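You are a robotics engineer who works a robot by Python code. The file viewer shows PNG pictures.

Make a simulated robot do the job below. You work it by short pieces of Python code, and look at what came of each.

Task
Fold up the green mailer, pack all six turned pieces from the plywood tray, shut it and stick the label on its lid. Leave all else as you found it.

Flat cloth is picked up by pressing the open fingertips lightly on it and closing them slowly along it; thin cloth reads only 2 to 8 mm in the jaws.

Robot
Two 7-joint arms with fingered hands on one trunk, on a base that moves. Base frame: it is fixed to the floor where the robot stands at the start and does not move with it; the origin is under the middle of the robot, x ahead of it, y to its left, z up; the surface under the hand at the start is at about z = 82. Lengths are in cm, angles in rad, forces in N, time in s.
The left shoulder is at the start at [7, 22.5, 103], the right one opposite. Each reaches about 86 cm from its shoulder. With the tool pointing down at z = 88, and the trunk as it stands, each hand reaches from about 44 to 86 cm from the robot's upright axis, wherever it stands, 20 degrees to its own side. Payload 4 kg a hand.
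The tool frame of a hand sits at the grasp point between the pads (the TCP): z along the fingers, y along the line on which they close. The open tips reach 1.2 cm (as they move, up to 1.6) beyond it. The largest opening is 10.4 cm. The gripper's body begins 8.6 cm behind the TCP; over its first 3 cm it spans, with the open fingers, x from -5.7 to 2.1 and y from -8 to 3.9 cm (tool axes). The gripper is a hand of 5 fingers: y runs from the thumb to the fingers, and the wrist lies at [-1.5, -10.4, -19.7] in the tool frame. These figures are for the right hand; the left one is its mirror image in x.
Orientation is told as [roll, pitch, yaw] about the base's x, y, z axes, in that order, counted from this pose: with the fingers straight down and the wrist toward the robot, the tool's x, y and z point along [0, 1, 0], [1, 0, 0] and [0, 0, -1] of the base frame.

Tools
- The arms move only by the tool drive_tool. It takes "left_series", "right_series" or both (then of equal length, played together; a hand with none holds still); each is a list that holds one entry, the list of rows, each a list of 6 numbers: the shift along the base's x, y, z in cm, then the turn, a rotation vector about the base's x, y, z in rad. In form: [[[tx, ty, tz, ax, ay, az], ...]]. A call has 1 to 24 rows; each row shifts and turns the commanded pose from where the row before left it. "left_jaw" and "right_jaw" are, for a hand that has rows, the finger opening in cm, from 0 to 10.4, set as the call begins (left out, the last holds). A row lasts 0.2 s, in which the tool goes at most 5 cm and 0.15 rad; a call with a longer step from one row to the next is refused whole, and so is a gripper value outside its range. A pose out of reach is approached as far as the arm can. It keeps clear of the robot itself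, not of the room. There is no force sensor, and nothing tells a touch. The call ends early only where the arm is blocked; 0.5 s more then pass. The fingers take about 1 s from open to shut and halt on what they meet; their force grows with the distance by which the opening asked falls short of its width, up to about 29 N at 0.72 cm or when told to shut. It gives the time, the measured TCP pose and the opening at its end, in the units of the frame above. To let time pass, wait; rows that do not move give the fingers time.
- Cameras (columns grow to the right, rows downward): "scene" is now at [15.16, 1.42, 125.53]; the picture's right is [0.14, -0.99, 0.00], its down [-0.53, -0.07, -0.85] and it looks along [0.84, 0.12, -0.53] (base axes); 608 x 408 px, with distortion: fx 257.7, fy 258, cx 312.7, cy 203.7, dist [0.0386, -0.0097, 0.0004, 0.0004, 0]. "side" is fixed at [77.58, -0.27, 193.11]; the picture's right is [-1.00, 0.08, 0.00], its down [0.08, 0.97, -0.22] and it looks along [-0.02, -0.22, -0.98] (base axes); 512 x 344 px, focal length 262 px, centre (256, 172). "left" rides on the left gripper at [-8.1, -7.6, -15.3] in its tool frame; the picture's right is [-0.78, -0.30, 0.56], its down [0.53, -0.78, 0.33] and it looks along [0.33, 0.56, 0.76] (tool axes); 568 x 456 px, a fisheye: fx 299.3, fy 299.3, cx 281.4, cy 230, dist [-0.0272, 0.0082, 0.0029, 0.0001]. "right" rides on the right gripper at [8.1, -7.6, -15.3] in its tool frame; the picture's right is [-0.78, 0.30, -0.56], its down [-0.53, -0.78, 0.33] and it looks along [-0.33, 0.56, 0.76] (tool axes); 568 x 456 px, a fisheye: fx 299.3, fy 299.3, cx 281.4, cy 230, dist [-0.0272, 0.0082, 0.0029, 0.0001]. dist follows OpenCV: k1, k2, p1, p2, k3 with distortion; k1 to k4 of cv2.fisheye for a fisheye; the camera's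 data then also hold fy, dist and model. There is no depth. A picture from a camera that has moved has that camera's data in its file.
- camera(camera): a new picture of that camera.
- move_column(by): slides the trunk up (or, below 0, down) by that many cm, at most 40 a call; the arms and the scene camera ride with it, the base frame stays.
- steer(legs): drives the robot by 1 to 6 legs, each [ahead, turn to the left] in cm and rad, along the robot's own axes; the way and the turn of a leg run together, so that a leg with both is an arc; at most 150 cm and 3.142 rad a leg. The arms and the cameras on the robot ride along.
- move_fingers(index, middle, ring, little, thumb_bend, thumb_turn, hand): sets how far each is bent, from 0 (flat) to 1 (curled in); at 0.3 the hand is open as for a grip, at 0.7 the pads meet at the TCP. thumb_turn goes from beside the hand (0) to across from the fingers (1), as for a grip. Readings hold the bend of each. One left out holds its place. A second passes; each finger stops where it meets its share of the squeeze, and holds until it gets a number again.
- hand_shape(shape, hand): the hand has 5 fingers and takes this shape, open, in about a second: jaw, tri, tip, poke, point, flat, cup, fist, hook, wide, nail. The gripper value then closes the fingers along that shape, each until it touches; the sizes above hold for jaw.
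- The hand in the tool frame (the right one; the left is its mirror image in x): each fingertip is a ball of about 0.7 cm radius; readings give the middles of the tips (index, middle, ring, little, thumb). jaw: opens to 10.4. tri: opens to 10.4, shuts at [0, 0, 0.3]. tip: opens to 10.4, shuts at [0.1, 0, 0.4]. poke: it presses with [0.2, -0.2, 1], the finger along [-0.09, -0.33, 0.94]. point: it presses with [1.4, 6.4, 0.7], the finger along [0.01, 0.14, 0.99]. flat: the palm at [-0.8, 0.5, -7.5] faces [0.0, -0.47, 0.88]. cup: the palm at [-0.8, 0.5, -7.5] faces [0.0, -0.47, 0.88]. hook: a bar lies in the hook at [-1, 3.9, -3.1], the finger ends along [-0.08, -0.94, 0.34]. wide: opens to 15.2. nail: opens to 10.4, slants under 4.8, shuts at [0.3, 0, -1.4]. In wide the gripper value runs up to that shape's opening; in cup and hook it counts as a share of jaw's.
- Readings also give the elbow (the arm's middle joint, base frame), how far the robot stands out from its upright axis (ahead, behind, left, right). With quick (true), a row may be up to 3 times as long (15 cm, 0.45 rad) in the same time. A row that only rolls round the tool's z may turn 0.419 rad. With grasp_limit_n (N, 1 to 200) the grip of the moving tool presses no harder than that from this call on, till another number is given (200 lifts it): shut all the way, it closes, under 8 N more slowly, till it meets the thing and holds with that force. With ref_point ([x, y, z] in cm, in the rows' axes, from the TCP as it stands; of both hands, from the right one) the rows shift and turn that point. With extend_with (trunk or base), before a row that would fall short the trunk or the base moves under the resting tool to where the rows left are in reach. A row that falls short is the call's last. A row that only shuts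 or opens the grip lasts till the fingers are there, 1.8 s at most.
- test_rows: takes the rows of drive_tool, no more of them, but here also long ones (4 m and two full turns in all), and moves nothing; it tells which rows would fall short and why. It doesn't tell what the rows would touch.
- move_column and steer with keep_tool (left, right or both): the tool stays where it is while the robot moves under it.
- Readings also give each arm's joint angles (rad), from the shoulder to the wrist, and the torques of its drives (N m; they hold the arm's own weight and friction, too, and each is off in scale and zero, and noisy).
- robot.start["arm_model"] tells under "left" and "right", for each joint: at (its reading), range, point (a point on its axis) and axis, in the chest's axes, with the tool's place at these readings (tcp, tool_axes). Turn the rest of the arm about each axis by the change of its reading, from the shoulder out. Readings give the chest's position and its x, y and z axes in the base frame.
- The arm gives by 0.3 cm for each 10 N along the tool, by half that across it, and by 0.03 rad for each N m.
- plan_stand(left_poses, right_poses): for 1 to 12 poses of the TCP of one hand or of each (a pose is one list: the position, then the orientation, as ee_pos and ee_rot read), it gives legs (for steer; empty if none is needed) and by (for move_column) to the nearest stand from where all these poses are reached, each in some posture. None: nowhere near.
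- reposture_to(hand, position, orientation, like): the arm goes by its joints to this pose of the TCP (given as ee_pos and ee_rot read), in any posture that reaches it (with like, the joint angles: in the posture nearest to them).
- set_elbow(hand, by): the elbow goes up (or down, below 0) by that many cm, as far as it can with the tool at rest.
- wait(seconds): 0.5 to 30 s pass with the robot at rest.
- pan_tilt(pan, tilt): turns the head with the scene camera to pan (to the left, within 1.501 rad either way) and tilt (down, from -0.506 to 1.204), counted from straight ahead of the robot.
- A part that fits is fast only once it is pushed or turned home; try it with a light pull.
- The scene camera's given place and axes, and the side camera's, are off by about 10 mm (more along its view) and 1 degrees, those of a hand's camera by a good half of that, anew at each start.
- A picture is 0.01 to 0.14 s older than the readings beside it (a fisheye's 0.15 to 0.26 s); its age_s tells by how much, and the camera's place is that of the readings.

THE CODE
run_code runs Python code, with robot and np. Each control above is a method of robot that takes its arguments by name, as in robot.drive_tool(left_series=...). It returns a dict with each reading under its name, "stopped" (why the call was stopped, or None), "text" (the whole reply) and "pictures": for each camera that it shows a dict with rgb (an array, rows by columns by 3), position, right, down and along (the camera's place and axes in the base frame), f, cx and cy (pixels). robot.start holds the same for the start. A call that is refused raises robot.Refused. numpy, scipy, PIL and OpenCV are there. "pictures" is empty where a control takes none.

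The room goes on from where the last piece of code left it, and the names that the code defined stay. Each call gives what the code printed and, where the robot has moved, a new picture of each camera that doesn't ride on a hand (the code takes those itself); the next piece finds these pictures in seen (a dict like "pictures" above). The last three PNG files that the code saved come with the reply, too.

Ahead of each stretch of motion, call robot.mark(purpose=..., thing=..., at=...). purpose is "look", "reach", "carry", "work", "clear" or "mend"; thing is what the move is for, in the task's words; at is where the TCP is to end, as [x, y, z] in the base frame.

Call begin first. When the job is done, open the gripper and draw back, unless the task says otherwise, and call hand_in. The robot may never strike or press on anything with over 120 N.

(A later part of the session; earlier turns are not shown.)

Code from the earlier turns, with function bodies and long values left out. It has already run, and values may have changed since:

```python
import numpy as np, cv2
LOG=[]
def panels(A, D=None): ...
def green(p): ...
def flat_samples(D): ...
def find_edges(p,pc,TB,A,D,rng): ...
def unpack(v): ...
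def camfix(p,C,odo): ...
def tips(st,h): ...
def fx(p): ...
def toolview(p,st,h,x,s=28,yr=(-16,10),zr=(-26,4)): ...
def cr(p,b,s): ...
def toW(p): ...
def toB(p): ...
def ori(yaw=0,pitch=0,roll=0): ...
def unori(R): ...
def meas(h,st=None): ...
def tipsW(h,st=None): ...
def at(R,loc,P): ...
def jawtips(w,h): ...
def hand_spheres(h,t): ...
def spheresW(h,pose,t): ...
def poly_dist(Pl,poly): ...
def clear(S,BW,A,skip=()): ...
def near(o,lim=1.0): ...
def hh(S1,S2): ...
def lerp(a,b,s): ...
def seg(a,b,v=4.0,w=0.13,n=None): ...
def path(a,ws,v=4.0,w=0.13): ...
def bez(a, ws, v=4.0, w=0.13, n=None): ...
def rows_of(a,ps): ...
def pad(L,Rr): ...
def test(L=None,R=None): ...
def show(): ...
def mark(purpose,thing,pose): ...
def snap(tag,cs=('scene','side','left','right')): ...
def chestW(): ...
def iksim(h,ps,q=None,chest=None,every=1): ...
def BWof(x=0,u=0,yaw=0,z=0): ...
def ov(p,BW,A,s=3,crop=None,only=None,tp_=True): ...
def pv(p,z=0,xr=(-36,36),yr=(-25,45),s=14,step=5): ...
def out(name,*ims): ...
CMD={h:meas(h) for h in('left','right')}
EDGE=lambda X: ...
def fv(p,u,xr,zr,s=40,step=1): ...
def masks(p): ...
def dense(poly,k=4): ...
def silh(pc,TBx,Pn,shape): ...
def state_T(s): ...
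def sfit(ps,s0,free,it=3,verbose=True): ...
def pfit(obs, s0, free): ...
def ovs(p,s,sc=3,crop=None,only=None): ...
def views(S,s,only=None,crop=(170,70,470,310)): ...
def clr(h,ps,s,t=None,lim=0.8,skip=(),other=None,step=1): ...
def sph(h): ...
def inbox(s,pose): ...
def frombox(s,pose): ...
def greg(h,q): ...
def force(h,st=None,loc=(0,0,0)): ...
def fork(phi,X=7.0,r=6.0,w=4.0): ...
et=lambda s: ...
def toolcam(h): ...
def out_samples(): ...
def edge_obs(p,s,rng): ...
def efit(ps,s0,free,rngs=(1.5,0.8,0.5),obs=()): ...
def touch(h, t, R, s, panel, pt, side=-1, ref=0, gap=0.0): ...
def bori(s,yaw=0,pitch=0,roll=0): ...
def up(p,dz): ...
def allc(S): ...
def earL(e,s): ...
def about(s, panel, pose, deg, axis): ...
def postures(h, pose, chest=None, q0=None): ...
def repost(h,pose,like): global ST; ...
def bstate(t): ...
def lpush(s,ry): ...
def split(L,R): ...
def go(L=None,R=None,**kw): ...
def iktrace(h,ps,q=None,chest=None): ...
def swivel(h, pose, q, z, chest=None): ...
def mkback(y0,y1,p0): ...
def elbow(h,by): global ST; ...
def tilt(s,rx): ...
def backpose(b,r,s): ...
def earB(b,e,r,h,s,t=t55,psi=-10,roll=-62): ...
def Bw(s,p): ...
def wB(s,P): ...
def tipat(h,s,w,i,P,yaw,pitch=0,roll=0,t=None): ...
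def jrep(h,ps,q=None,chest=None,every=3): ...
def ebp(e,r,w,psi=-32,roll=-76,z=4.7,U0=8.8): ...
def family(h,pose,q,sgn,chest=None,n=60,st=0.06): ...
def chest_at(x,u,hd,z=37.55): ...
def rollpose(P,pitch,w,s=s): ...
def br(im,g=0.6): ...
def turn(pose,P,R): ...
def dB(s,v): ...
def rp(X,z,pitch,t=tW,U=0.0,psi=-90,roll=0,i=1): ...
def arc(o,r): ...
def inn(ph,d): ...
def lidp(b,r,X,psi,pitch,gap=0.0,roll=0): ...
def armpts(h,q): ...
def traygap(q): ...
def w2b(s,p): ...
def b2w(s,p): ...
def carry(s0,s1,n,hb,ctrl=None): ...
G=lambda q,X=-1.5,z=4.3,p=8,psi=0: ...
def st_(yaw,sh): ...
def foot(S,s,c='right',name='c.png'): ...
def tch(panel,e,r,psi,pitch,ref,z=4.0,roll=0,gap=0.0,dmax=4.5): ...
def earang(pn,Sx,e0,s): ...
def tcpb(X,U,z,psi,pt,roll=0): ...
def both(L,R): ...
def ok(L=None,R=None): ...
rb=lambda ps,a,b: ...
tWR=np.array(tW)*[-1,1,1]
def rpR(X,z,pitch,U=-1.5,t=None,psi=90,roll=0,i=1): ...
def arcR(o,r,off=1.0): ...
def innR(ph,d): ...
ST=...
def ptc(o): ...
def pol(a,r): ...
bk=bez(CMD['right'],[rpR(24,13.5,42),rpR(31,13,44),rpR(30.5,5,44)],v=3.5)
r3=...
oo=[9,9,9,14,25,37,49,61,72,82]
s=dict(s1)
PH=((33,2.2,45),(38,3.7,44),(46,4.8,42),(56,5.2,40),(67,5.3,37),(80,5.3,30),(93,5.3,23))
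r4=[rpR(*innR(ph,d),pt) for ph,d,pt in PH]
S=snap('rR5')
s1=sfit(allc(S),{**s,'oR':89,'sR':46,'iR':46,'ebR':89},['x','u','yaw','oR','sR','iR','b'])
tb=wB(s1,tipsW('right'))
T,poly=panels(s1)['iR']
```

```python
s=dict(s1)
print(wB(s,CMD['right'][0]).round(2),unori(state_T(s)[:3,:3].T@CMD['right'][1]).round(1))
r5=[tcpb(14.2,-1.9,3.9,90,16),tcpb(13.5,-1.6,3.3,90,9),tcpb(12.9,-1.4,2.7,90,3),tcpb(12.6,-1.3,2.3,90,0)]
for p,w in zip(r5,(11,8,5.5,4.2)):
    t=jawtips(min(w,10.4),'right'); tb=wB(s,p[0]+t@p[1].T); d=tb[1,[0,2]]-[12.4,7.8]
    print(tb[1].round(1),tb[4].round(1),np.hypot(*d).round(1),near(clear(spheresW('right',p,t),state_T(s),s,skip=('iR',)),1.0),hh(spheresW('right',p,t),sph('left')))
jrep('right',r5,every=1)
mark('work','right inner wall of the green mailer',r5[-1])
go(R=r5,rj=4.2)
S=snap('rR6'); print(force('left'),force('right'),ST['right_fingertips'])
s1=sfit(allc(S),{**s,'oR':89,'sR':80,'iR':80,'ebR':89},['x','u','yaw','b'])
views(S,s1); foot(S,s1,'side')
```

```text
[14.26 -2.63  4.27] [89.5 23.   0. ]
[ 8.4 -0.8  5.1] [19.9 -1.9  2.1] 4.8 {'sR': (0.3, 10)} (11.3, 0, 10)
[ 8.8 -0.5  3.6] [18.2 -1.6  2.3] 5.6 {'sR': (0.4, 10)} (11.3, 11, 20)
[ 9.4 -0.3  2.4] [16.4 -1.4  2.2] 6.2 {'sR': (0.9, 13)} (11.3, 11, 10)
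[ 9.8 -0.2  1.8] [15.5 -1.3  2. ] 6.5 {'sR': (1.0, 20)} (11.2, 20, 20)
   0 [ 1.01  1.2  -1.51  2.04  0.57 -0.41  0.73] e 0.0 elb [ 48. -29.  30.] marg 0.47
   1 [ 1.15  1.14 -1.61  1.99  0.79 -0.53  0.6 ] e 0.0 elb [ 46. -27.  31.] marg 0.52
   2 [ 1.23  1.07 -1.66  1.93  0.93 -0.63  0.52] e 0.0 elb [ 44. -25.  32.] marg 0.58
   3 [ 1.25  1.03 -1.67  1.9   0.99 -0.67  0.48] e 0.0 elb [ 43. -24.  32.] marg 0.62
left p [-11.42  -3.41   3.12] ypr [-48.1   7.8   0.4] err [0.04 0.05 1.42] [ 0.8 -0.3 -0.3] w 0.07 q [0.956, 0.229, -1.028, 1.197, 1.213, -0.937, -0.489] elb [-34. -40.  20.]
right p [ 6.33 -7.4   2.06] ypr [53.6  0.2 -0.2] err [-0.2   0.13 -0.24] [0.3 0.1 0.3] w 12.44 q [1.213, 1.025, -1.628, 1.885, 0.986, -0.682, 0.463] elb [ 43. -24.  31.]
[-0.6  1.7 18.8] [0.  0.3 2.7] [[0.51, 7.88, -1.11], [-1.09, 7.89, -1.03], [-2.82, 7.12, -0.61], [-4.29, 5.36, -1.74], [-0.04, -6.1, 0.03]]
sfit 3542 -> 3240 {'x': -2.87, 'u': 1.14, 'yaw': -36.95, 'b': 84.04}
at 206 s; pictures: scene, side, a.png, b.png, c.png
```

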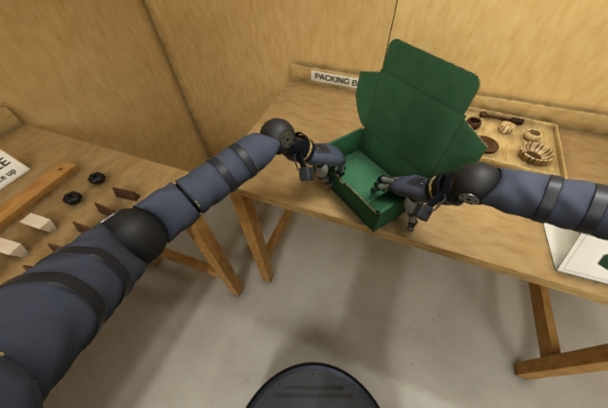

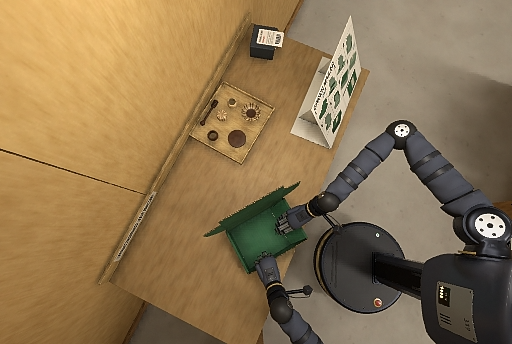

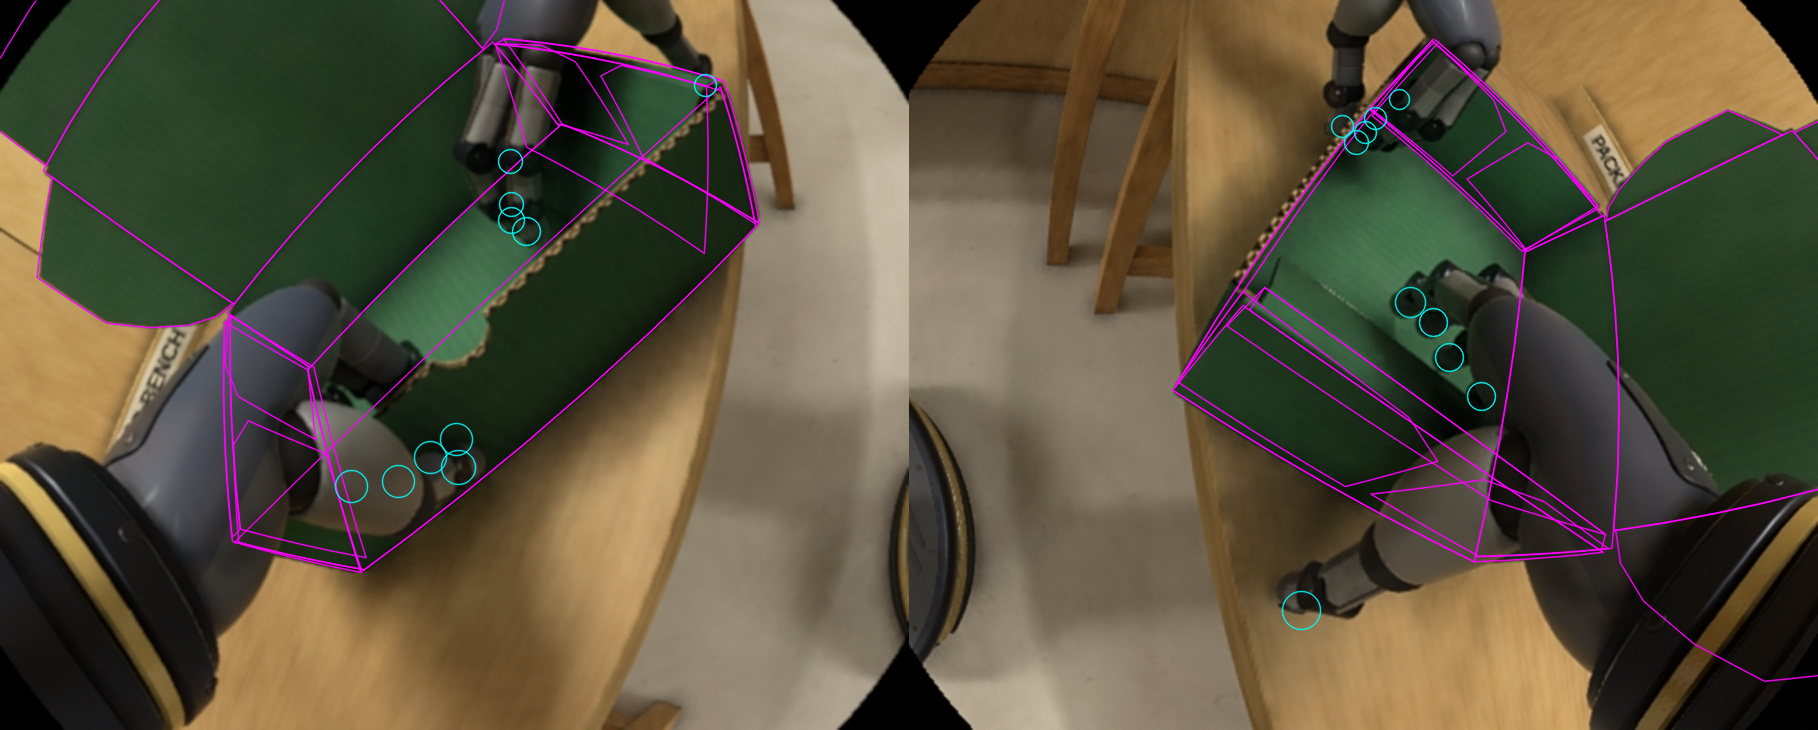

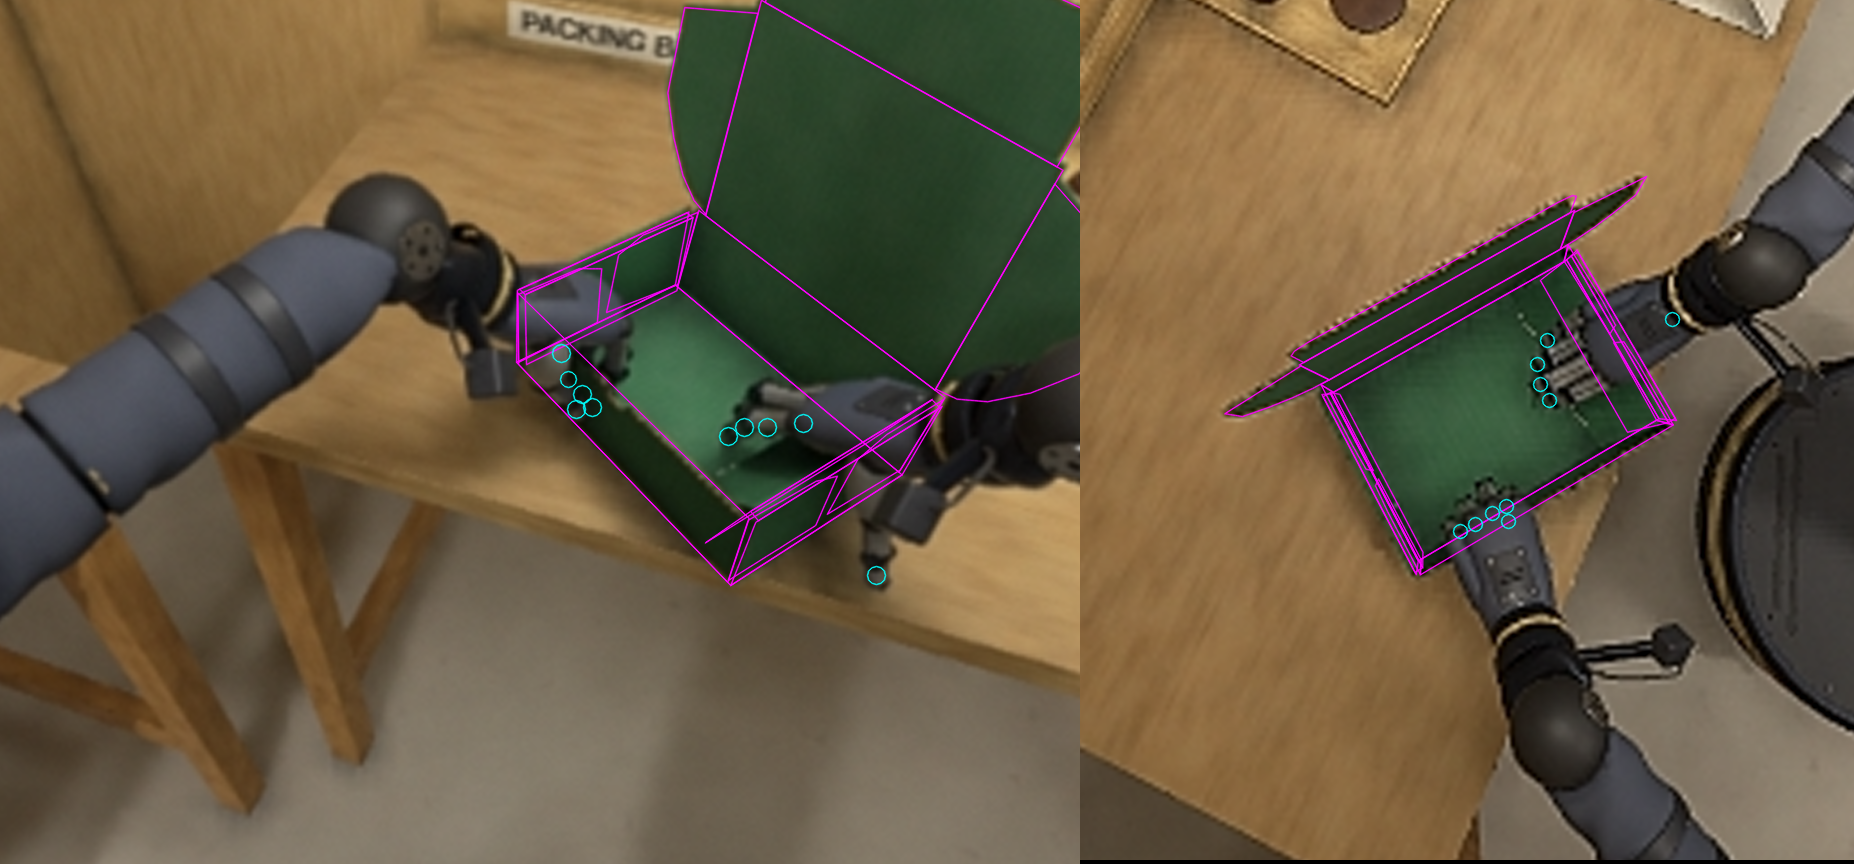

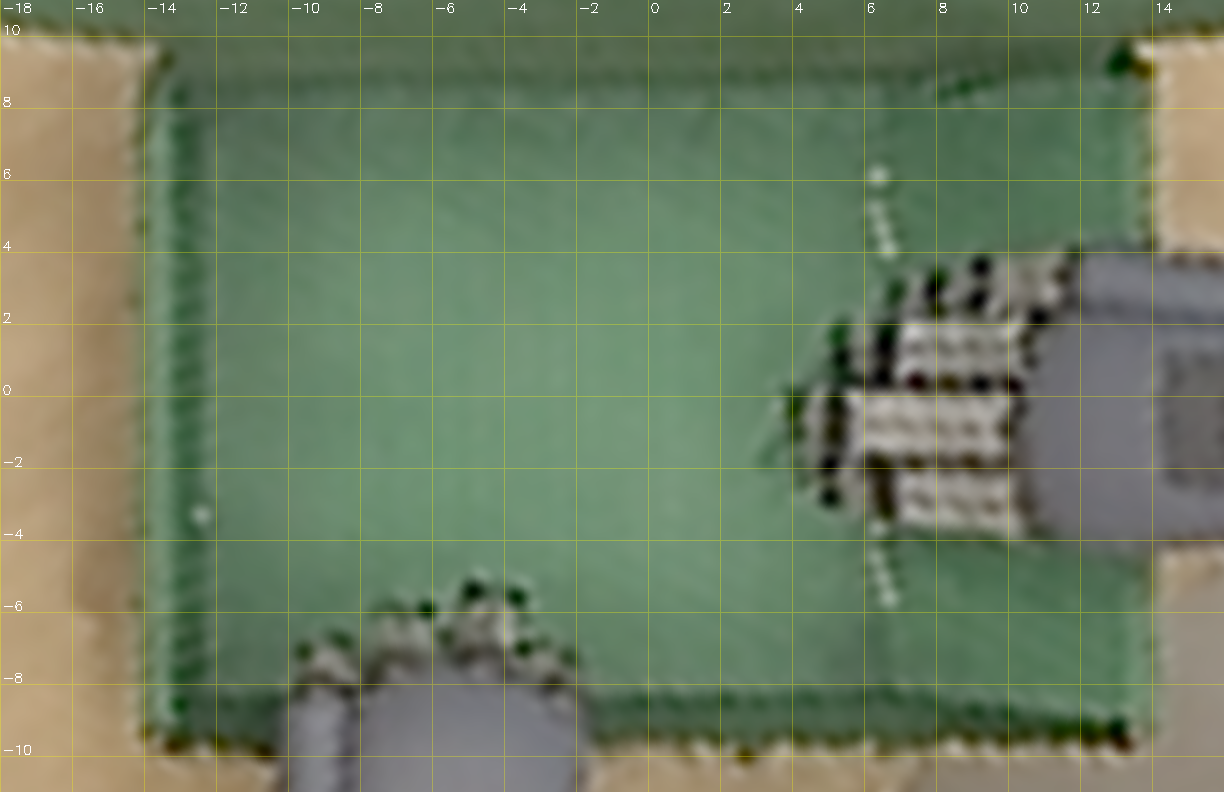

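```python
for i in range(182,254,4):
    p=LOG[i]; st=p['st']; m=meas('left',st); t=np.array(st['left_fingertips'])
    print(p['tag'],st['clock'],m[0].round(1),unori(m[1]).round(0),'w',st['left_width'],'y',t[:,1],'z',t[[1,4],2],'x4',t[4,0],st['left_bend'],force('left',st))
print(ST['right_bend'],ST['clock'])
print([ (p['st']['clock'],p.get('age_s')) for p in LOG[-4:]])
```

```text
ph107 136.8 [ -6.9 -17.8   3.7] [-2. 13. -0.] w 15.21 y [ 8.25  8.26  8.36  7.61 -8.46] z [-1.33 -1.5 ] x4 -0.03 [0.14, 0.16, 0.13, 0.0, 0.0, 1.0] [ 0.5 -0.7  3.2]
sq1 138.1 [ -6.9 -17.8   3.7] [-2. 13. -0.] w 10.41 y [ 8.25  8.26  8.36  7.61 -3.4 ] z [-1.33  0.55] x4 0.58 [0.14, 0.16, 0.13, 0.0, 0.32, 1.0] [ 0.4 -0.8  3. ]
sq2 139.1 [ -6.9 -17.8   3.7] [-2. 13. -0.] w 9.19 y [ 8.25  8.26  8.36  7.61 -2.1 ] z [-1.33  0.5 ] x4 1.17 [0.14, 0.16, 0.13, 0.0, 0.78, 1.0] [ 0.4 -0.9  3.2]
sq3 140.2 [ -6.9 -17.8   3.7] [-2. 13. -0.] w 6.27 y [8.25 8.26 8.36 7.76 0.72] z [-1.33 -0.2 ] x4 0.56 [0.14, 0.16, 0.13, 0.0, 0.82, 0.93] [ 0.7 -0.5  2. ]
sq4 141.7 [ -6.9 -17.7   3.7] [-3. 13.  0.] w 5.38 y [7.57 8.18 7.34 6.29 0.88] z [-0.86 -0.27] x4 0.63 [0.2, 0.17, 0.21, 0.2, 0.81, 0.93] [ 0.6 -0.2  3.8]
sq5 143.7 [ -6.8 -17.8   3.7] [-2. 13.  0.] w 5.37 y [7.57 8.18 7.34 6.29 0.88] z [-0.86 -0.27] x4 0.63 [0.2, 0.17, 0.21, 0.2, 0.81, 0.93] [0.6 0.2 3.3]
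sq6 145.8 [ -6.9 -17.7   3.8] [-3. 13. -0.] w 1.75 y [4.68 4.18 3.44 4.22 2.45] z [ 0.46 -1.66] x4 -2.13 [0.4, 0.44, 0.5, 0.44, 1.0, 0.62] [2.3 1.6 5. ]
sq7 146.6 [ -6.8 -17.9   3.7] [-2. 13. -0.] w 2.79 y [2.74 2.28 2.36 4.22 0.38] z [ 0.38 -1.09] x4 -3.96 [0.55, 0.58, 0.57, 0.45, 0.83, 0.72] [ 0.7 -1.5  2.1]
sq8 149.8 [ -6.7 -17.4   4. ] [14.  7.  0.] w 2.31 y [3.19 2.58 2.14 2.31 0.37] z [ 0.46 -0.29] x4 -1.5 [0.52, 0.54, 0.6, 0.59, 0.77, 0.95] [2.6 1.3 7.7]
onb 152.9 [-26.2  -6.1   4.2] [-58.   7.   1.] w 1.82 y [2.91 1.58 1.52 2.15 1.11] z [ 0.29 -0.71] x4 -2.3 [0.54, 0.64, 0.65, 0.6, 0.82, 0.92] [-0.1  0.7  3.2]
rg 158.1 [-26.2  -6.2   4.2] [-58.   7.   1.] w 1.68 y [2.88 1.47 1.69 2.05 1.2 ] z [ 0.27 -0.67] x4 -2.27 [0.53, 0.64, 0.63, 0.61, 0.82, 0.92] [1.2 1.3 1.9]
sq9 161.5 [-21.9  -3.7   2.2] [-54.   4.   0.] w 3.97 y [ 2.71  2.75  2.85  2.87 -2.81] z [0.43 0.24] x4 0.02 [0.54, 0.55, 0.55, 0.55, 0.54, 1.0] [ 1.6  1.4 -0.4]
sq10 162.2 [-22.1  -3.7   2.3] [-56.   3.  -0.] w 3.31 y [ 2.6   2.65  2.41  2.43 -2.16] z [0.37 0.29] x4 -0.07 [0.55, 0.55, 0.58, 0.58, 0.59, 1.0] [ 2.1  1.  -0.9]
sq11 163.7 [-22.4  -3.8   2.2] [-56.   3.   0.] w 1.98 y [ 1.57  1.78  1.98  2.11 -0.1 ] z [ 0.24 -0.16] x4 -0.05 [0.64, 0.63, 0.61, 0.62, 0.77, 1.0] [-5.2 -0.4 -1.2]
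sq12 164.8 [-22.4  -3.7   1.4] [-56.   4.   1.] w 1.65 y [ 1.59  1.68  1.83  1.84 -0.23] z [0.14 0.06] x4 0.03 [0.65, 0.64, 0.63, 0.63, 0.74, 1.0] [-2.2 -2.1 14.4]
sq13 165.7 [-21.8  -3.6   2.5] [-58.   3.   0.] w 3.41 y [ 2.63  2.75  2.81  2.68 -1.83] z [0.32 0.23] x4 -0.07 [0.56, 0.55, 0.55, 0.55, 0.6, 1.0] [ 0.5 -0.3  0.1]
x 165.7 [-21.8  -3.6   2.5] [-58.   3.   0.] w 3.41 y [ 2.63  2.75  2.81  2.68 -1.83] z [0.32 0.23] x4 -0.07 [0.56, 0.55, 0.55, 0.55, 0.6, 1.0] [ 0.5 -0.3  0.1]
top 167.5 [-24.2  -4.4   9.1] [-59.   1.   0.] w 4.22 y [ 2.68  2.75  2.81  3.05 -2.93] z [0.32 0.37] x4 -0.09 [0.56, 0.55, 0.54, 0.54, 0.54, 1.0] [ 1.8 -0.4 13.2]
[0.18, 0.18, 0.23, 0.34, 0.28, 0.98] 205.8
[(205.8, 0.045), (205.8, 0.025), (205.8, 0.178), (205.8, 0.195)]
at 206 s; pictures: none, as the robot has not moved
```

```python
def upd():
    global ST
    r=robot.camera(camera='side')
    if 'right_ee_pos' in r: ST={**ST,**{k:v for k,v in r.items() if k!='pictures'}}
    else: print(r.keys())
upd(); print(ST['clock'],ST['right_fingertips'],ST['right_width'],force('right'))
S=snap('rR7'); views(S,s1); foot(S,s1,'side')
```

```text
dict_keys(['stopped', 'text', 'taken', 'pictures'])
205.8 [[0.51, 7.88, -1.11], [-1.09, 7.89, -1.03], [-2.82, 7.12, -0.61], [-4.29, 5.36, -1.74], [-0.04, -6.1, 0.03]] 12.44 [0.  0.3 2.7]
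at 209 s; pictures: a.png, b.png, c.png
```

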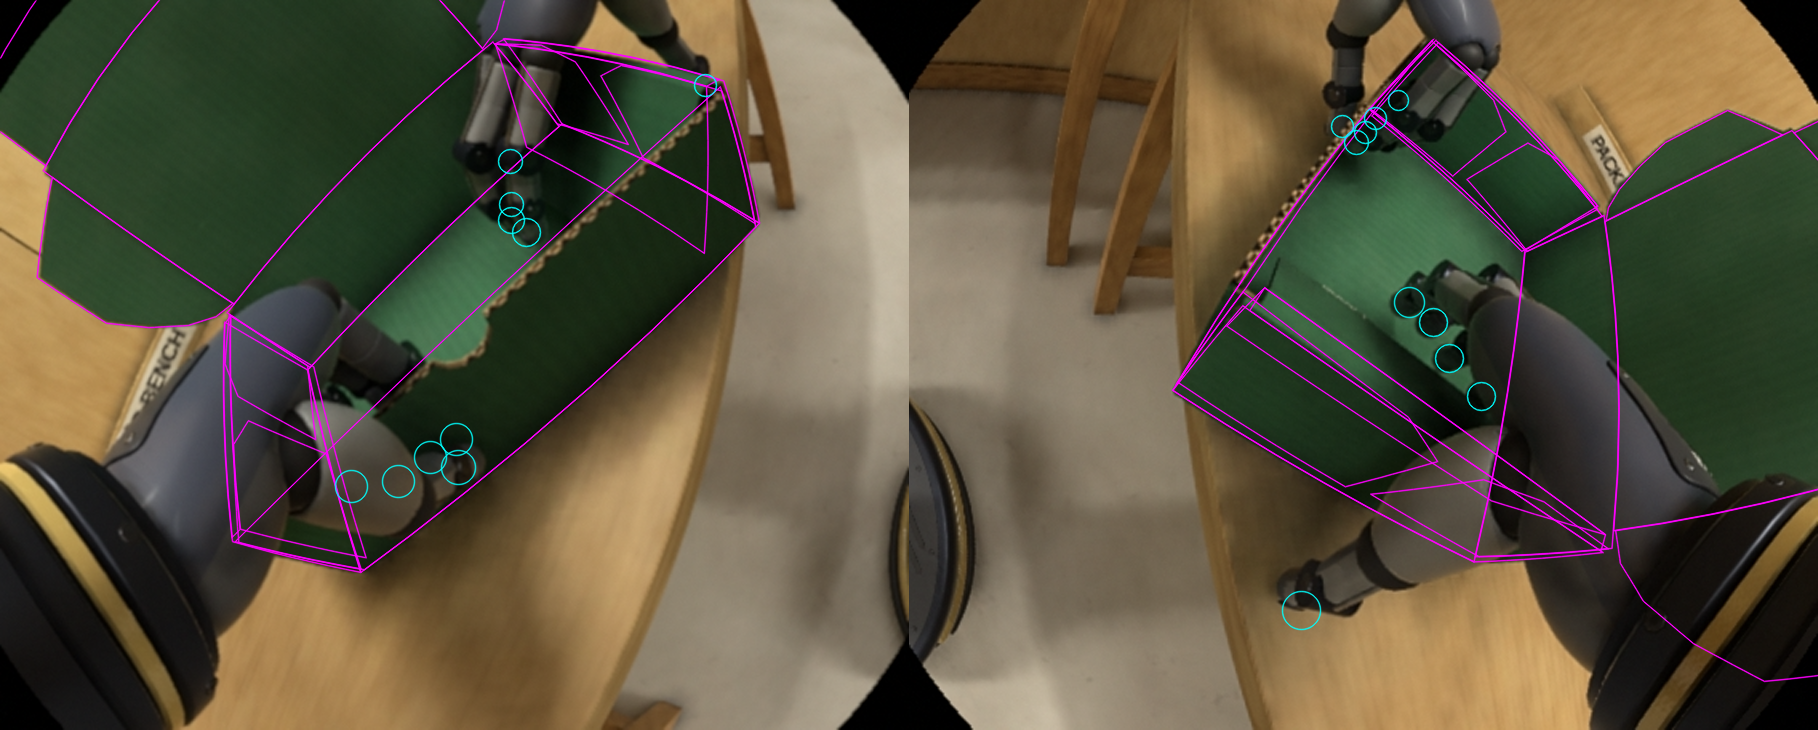

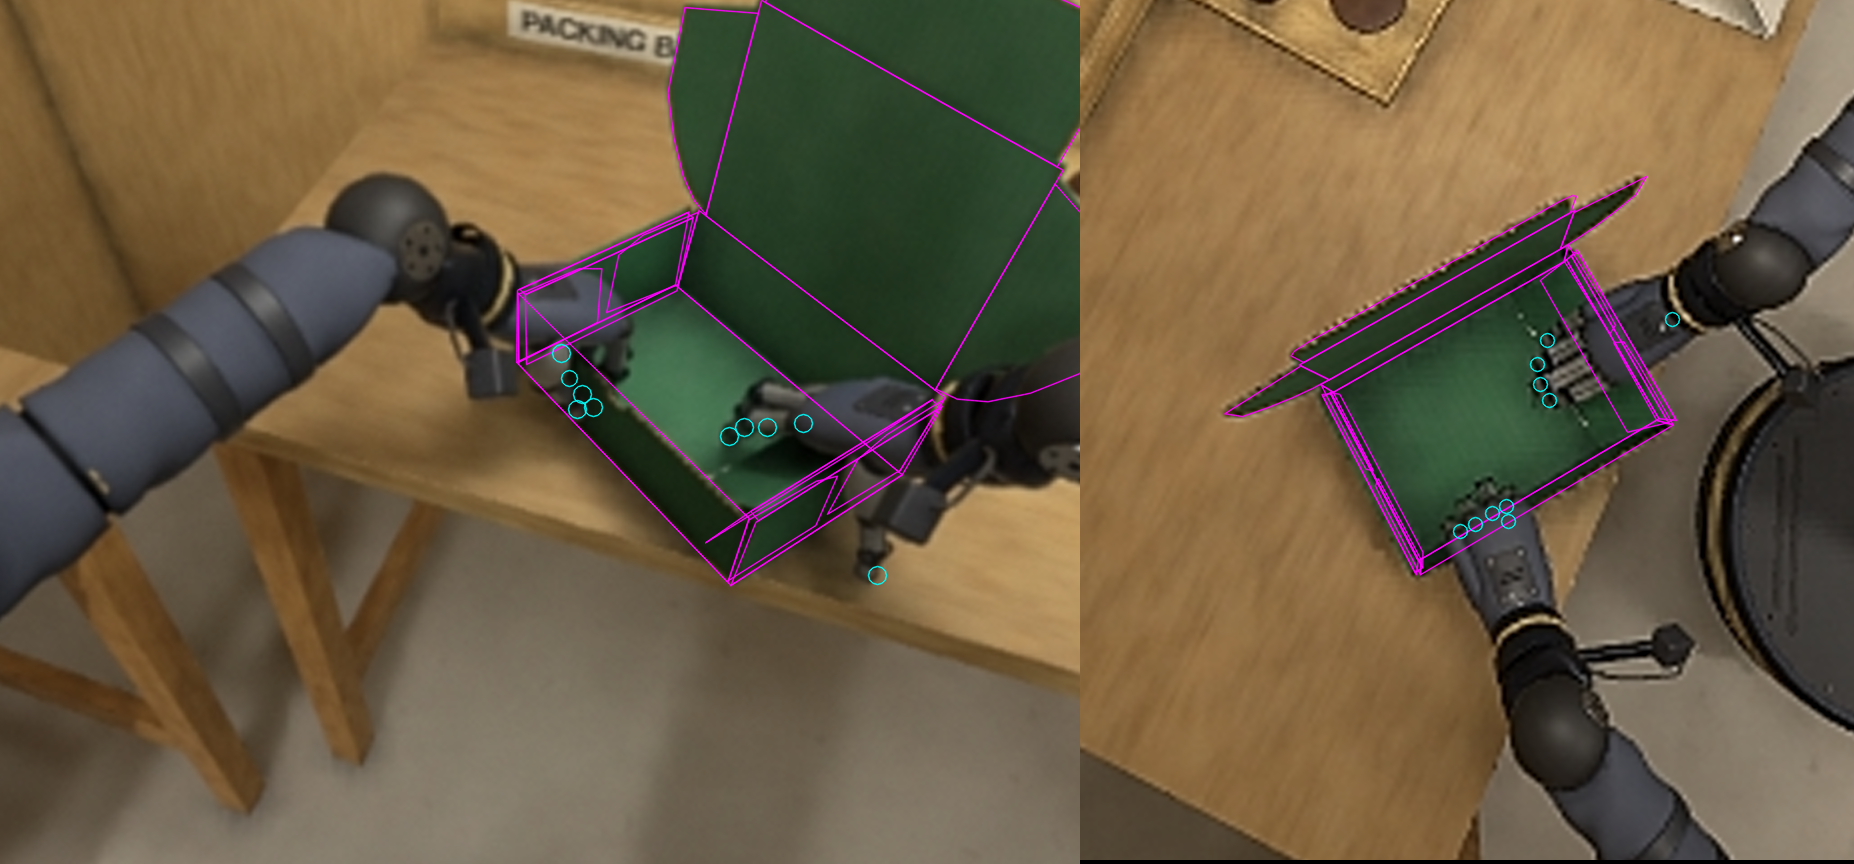

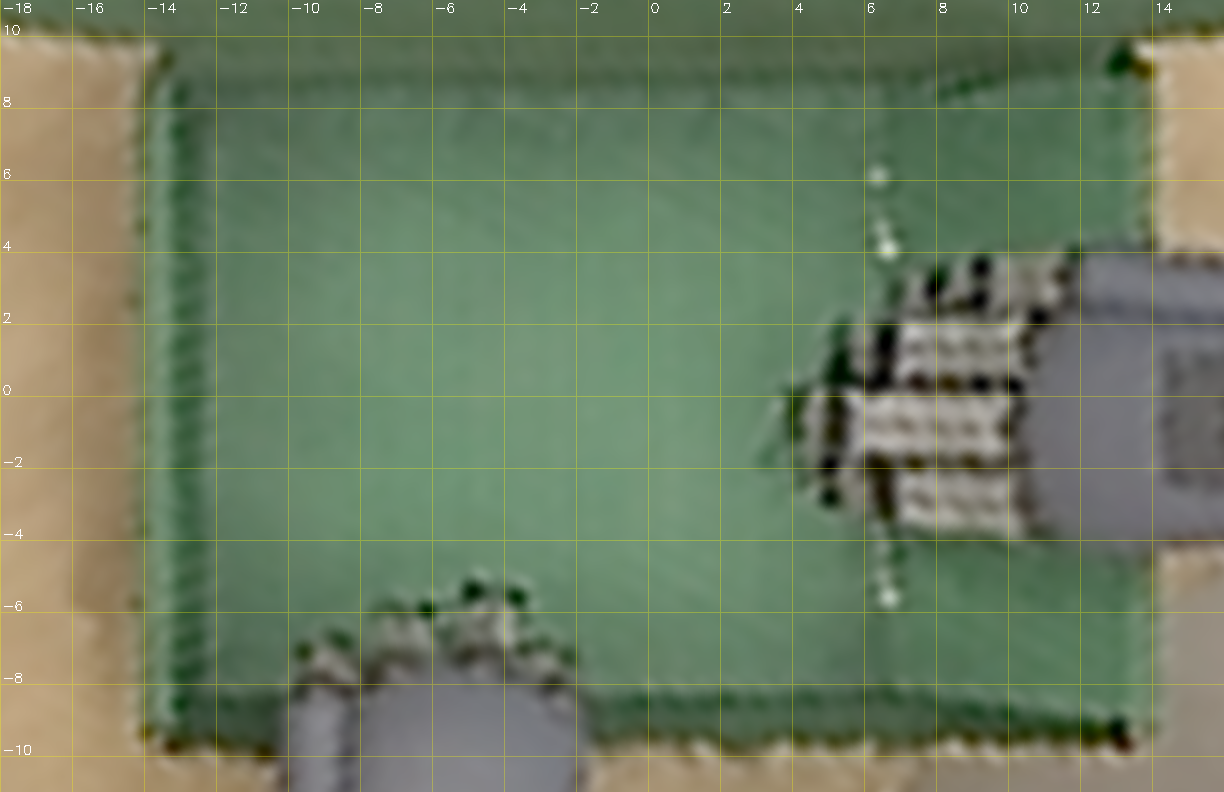

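```python
s=dict(s1); s['sR']=63; s['iR']=63
r6=seg(CMD['right'],tcpb(13.15,-1.2,3.4,90,14),n=2)
tt=np.array(ST['right_fingertips']); print(wB(s,r6[-1][0]+tt@r6[-1][1].T).round(1))
mark('work','right inner wall of the green mailer',r6[-1])
go(R=r6,quiet=True)
print(ST['clock'],ST['right_fingertips'],force('right'))
go(R=[CMD['right']],rj=0,grasp_limit_n=200)
print(ST['clock'],ST['right_fingertips'],force('right'),force('left'))
S=snap('rR8')
s1=sfit(allc(S),{**s,'sR':80,'iR':80},['x','u','yaw','b'])
views(S,s1); foot(S,s1,'side'); print(wB(s1,tipsW('right')).round(1))
```

```text
[[ 5.8 -1.7  6.4]
 [ 5.7 -0.1  6.3]
 [ 6.4  1.6  5.7]
 [ 8.4  3.1  6.4]
 [19.1 -1.2  1.9]]
210.6 [[0.51, 7.88, -1.11], [-1.09, 7.89, -1.03], [-2.7, 7.06, -0.7], [-4.36, 5.46, -1.83], [-0.04, -5.36, 0.28]] [ 0.3 -0.2  2.9]
left p [-11.41  -3.42   3.12] ypr [-48.1   7.8   0.4] err [0.05 0.05 1.42] [ 0.8 -0.3 -0.3] w 0.07 q [0.956, 0.229, -1.028, 1.199, 1.213, -0.939, -0.489] elb [-34. -40.  20.]
right p [ 6.75 -7.54  3.21] ypr [53.2 14.3 -0.3] err [-0.17  0.18 -0.19] [0.4 0.  0.1] w 12.87 q [1.038, 1.148, -1.527, 1.976, 0.651, -0.438, 0.665] elb [ 46. -27.  30.]
216.2 [[0.51, 7.88, -1.11], [-1.09, 7.89, -1.03], [-2.7, 7.06, -0.7], [-4.36, 5.46, -1.83], [0.06, -5.26, 0.3]] [ 0.7 -0.5  2.9] [-0.2  1.2 18.7]
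sfit 2935 -> 2900 {'x': -2.89, 'u': 1.17, 'yaw': -37.23, 'b': 84.37}
[[ 5.6 -1.7  6.2]
 [ 5.6 -0.1  6.2]
 [ 6.3  1.5  5.6]
 [ 8.1  3.2  6.4]
 [18.  -1.1  1.6]]
at 217 s; pictures: scene, side, a.png, b.png, c.png
```

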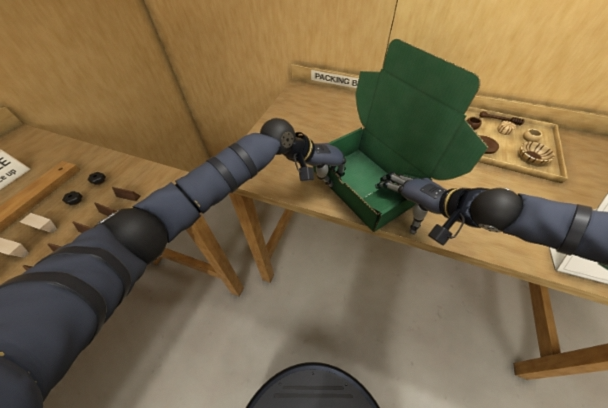

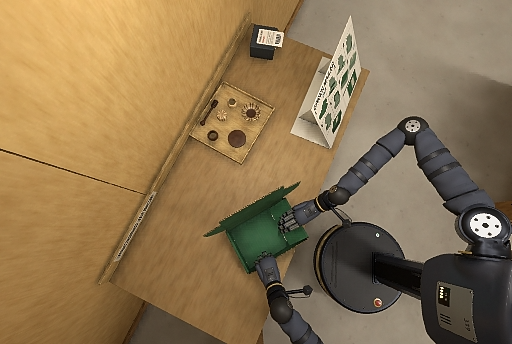

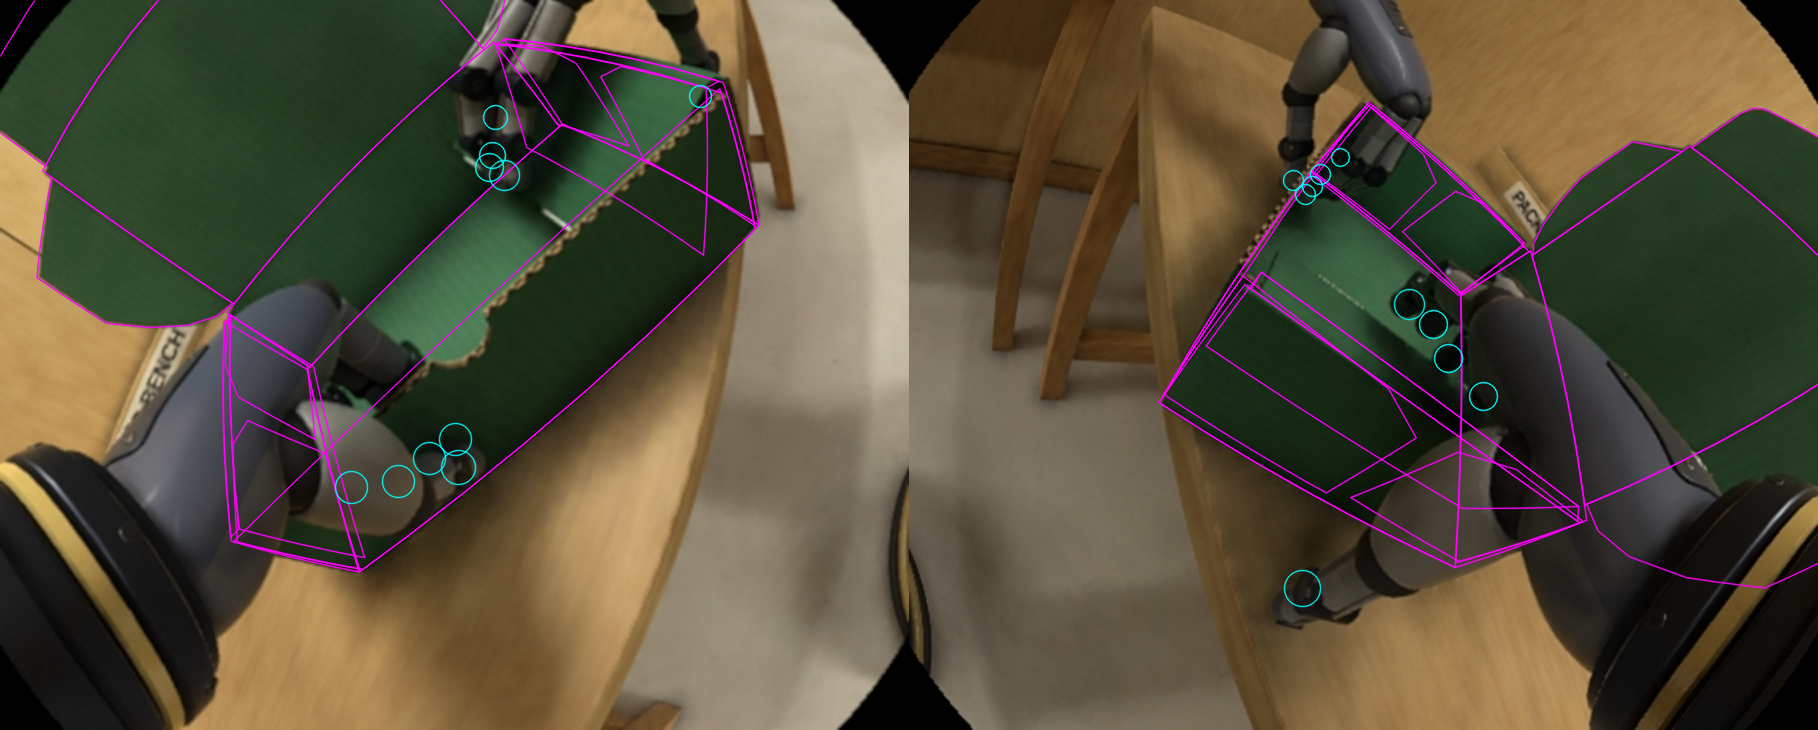

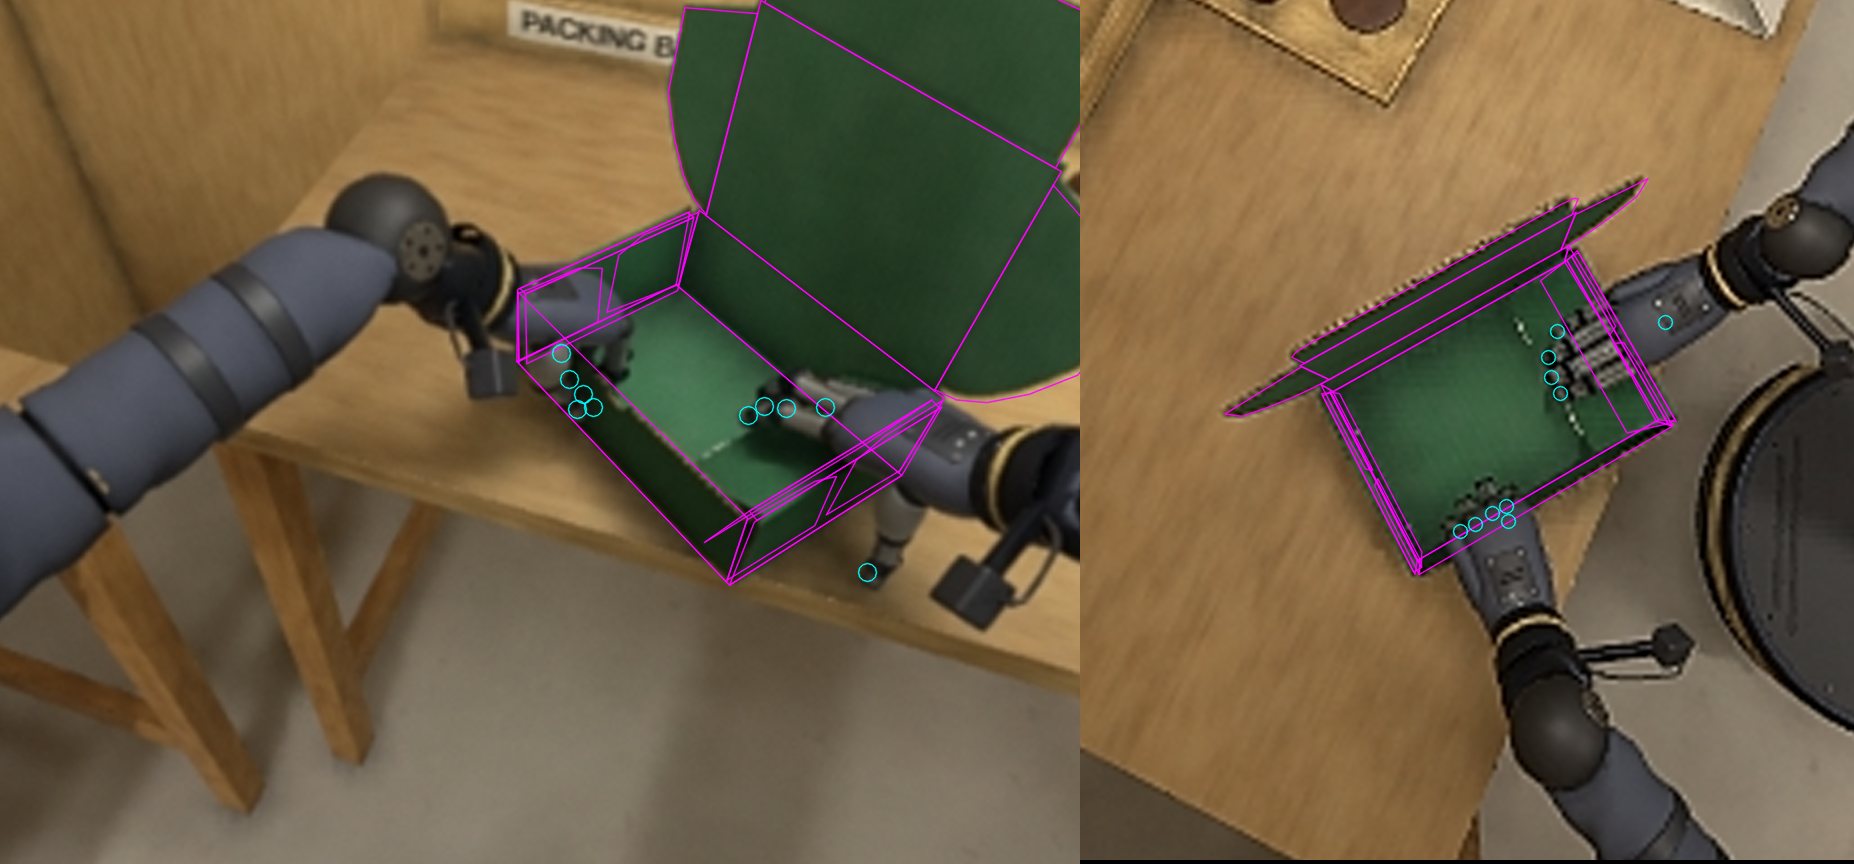

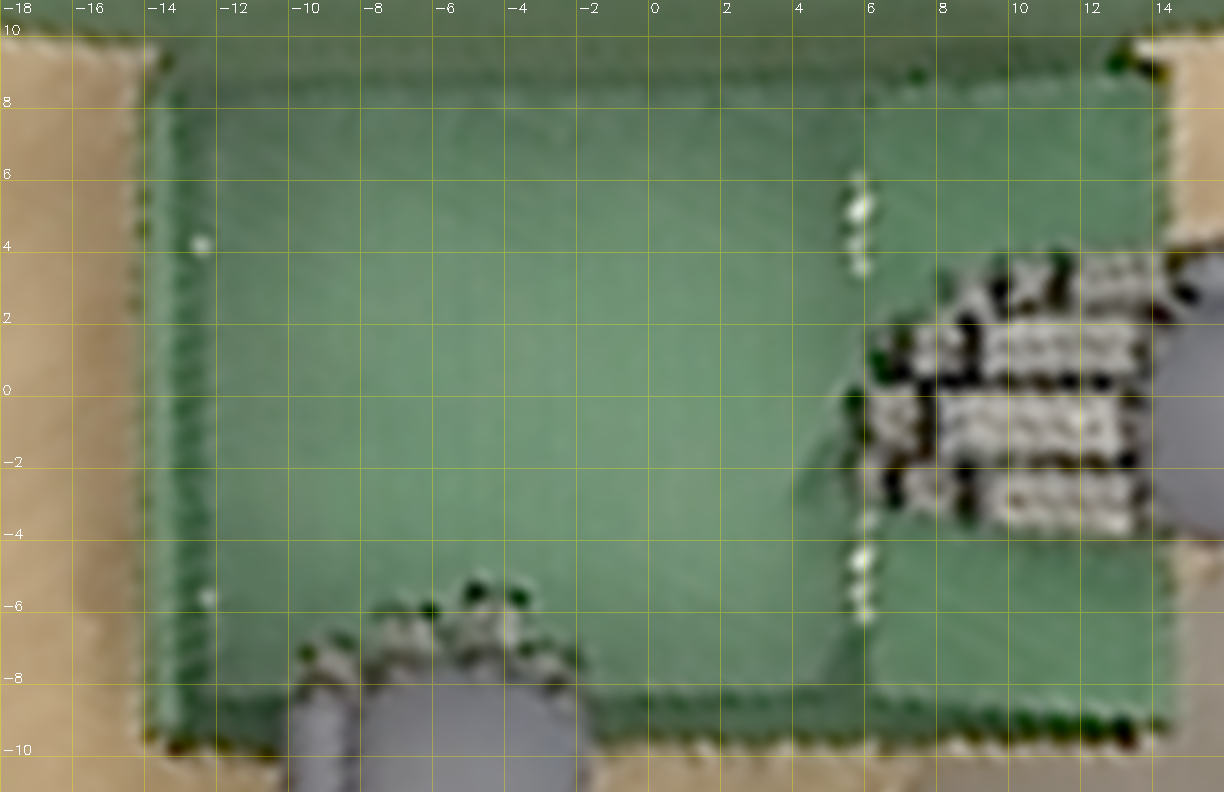

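```python
ST=robot.move_fingers(hand='right',index=0.52,middle=0.52,ring=0.52,little=0.52,thumb_bend=0.66,thumb_turn=1.0)
print(ST['clock'],ST['right_fingertips'],ST['right_bend'],force('right'),force('left'))
S=snap('rR9')
s1=sfit(allc(S),{**s,'sR':80,'iR':80},['x','u','yaw','b'])
views(S,s1); foot(S,s1,'side'); print(wB(s1,tipsW('right')).round(1))
```

```text
220.0 [[0.52, 3.82, 0.39], [-1.18, 3.94, 0.43], [-2.86, 4.4, 0.29], [-4.84, 4.49, -1.25], [0.0, -1.26, 0.37]] [0.46, 0.45, 0.42, 0.41, 0.68, 1.0] [ 0.1 -0.7  3.3] [ 0.4  0.8 18.8]
sfit 2970 -> 2913 {'x': -2.81, 'u': 1.13, 'yaw': -37.09, 'b': 84.56}
[[ 9.  -1.7  3.7]
 [ 8.9 -0.   3.7]
 [ 8.5  1.7  4. ]
 [ 8.7  3.6  5.5]
 [13.9 -1.2  2.5]]
at 220 s; pictures: scene, side, a.png, b.png, c.png
```

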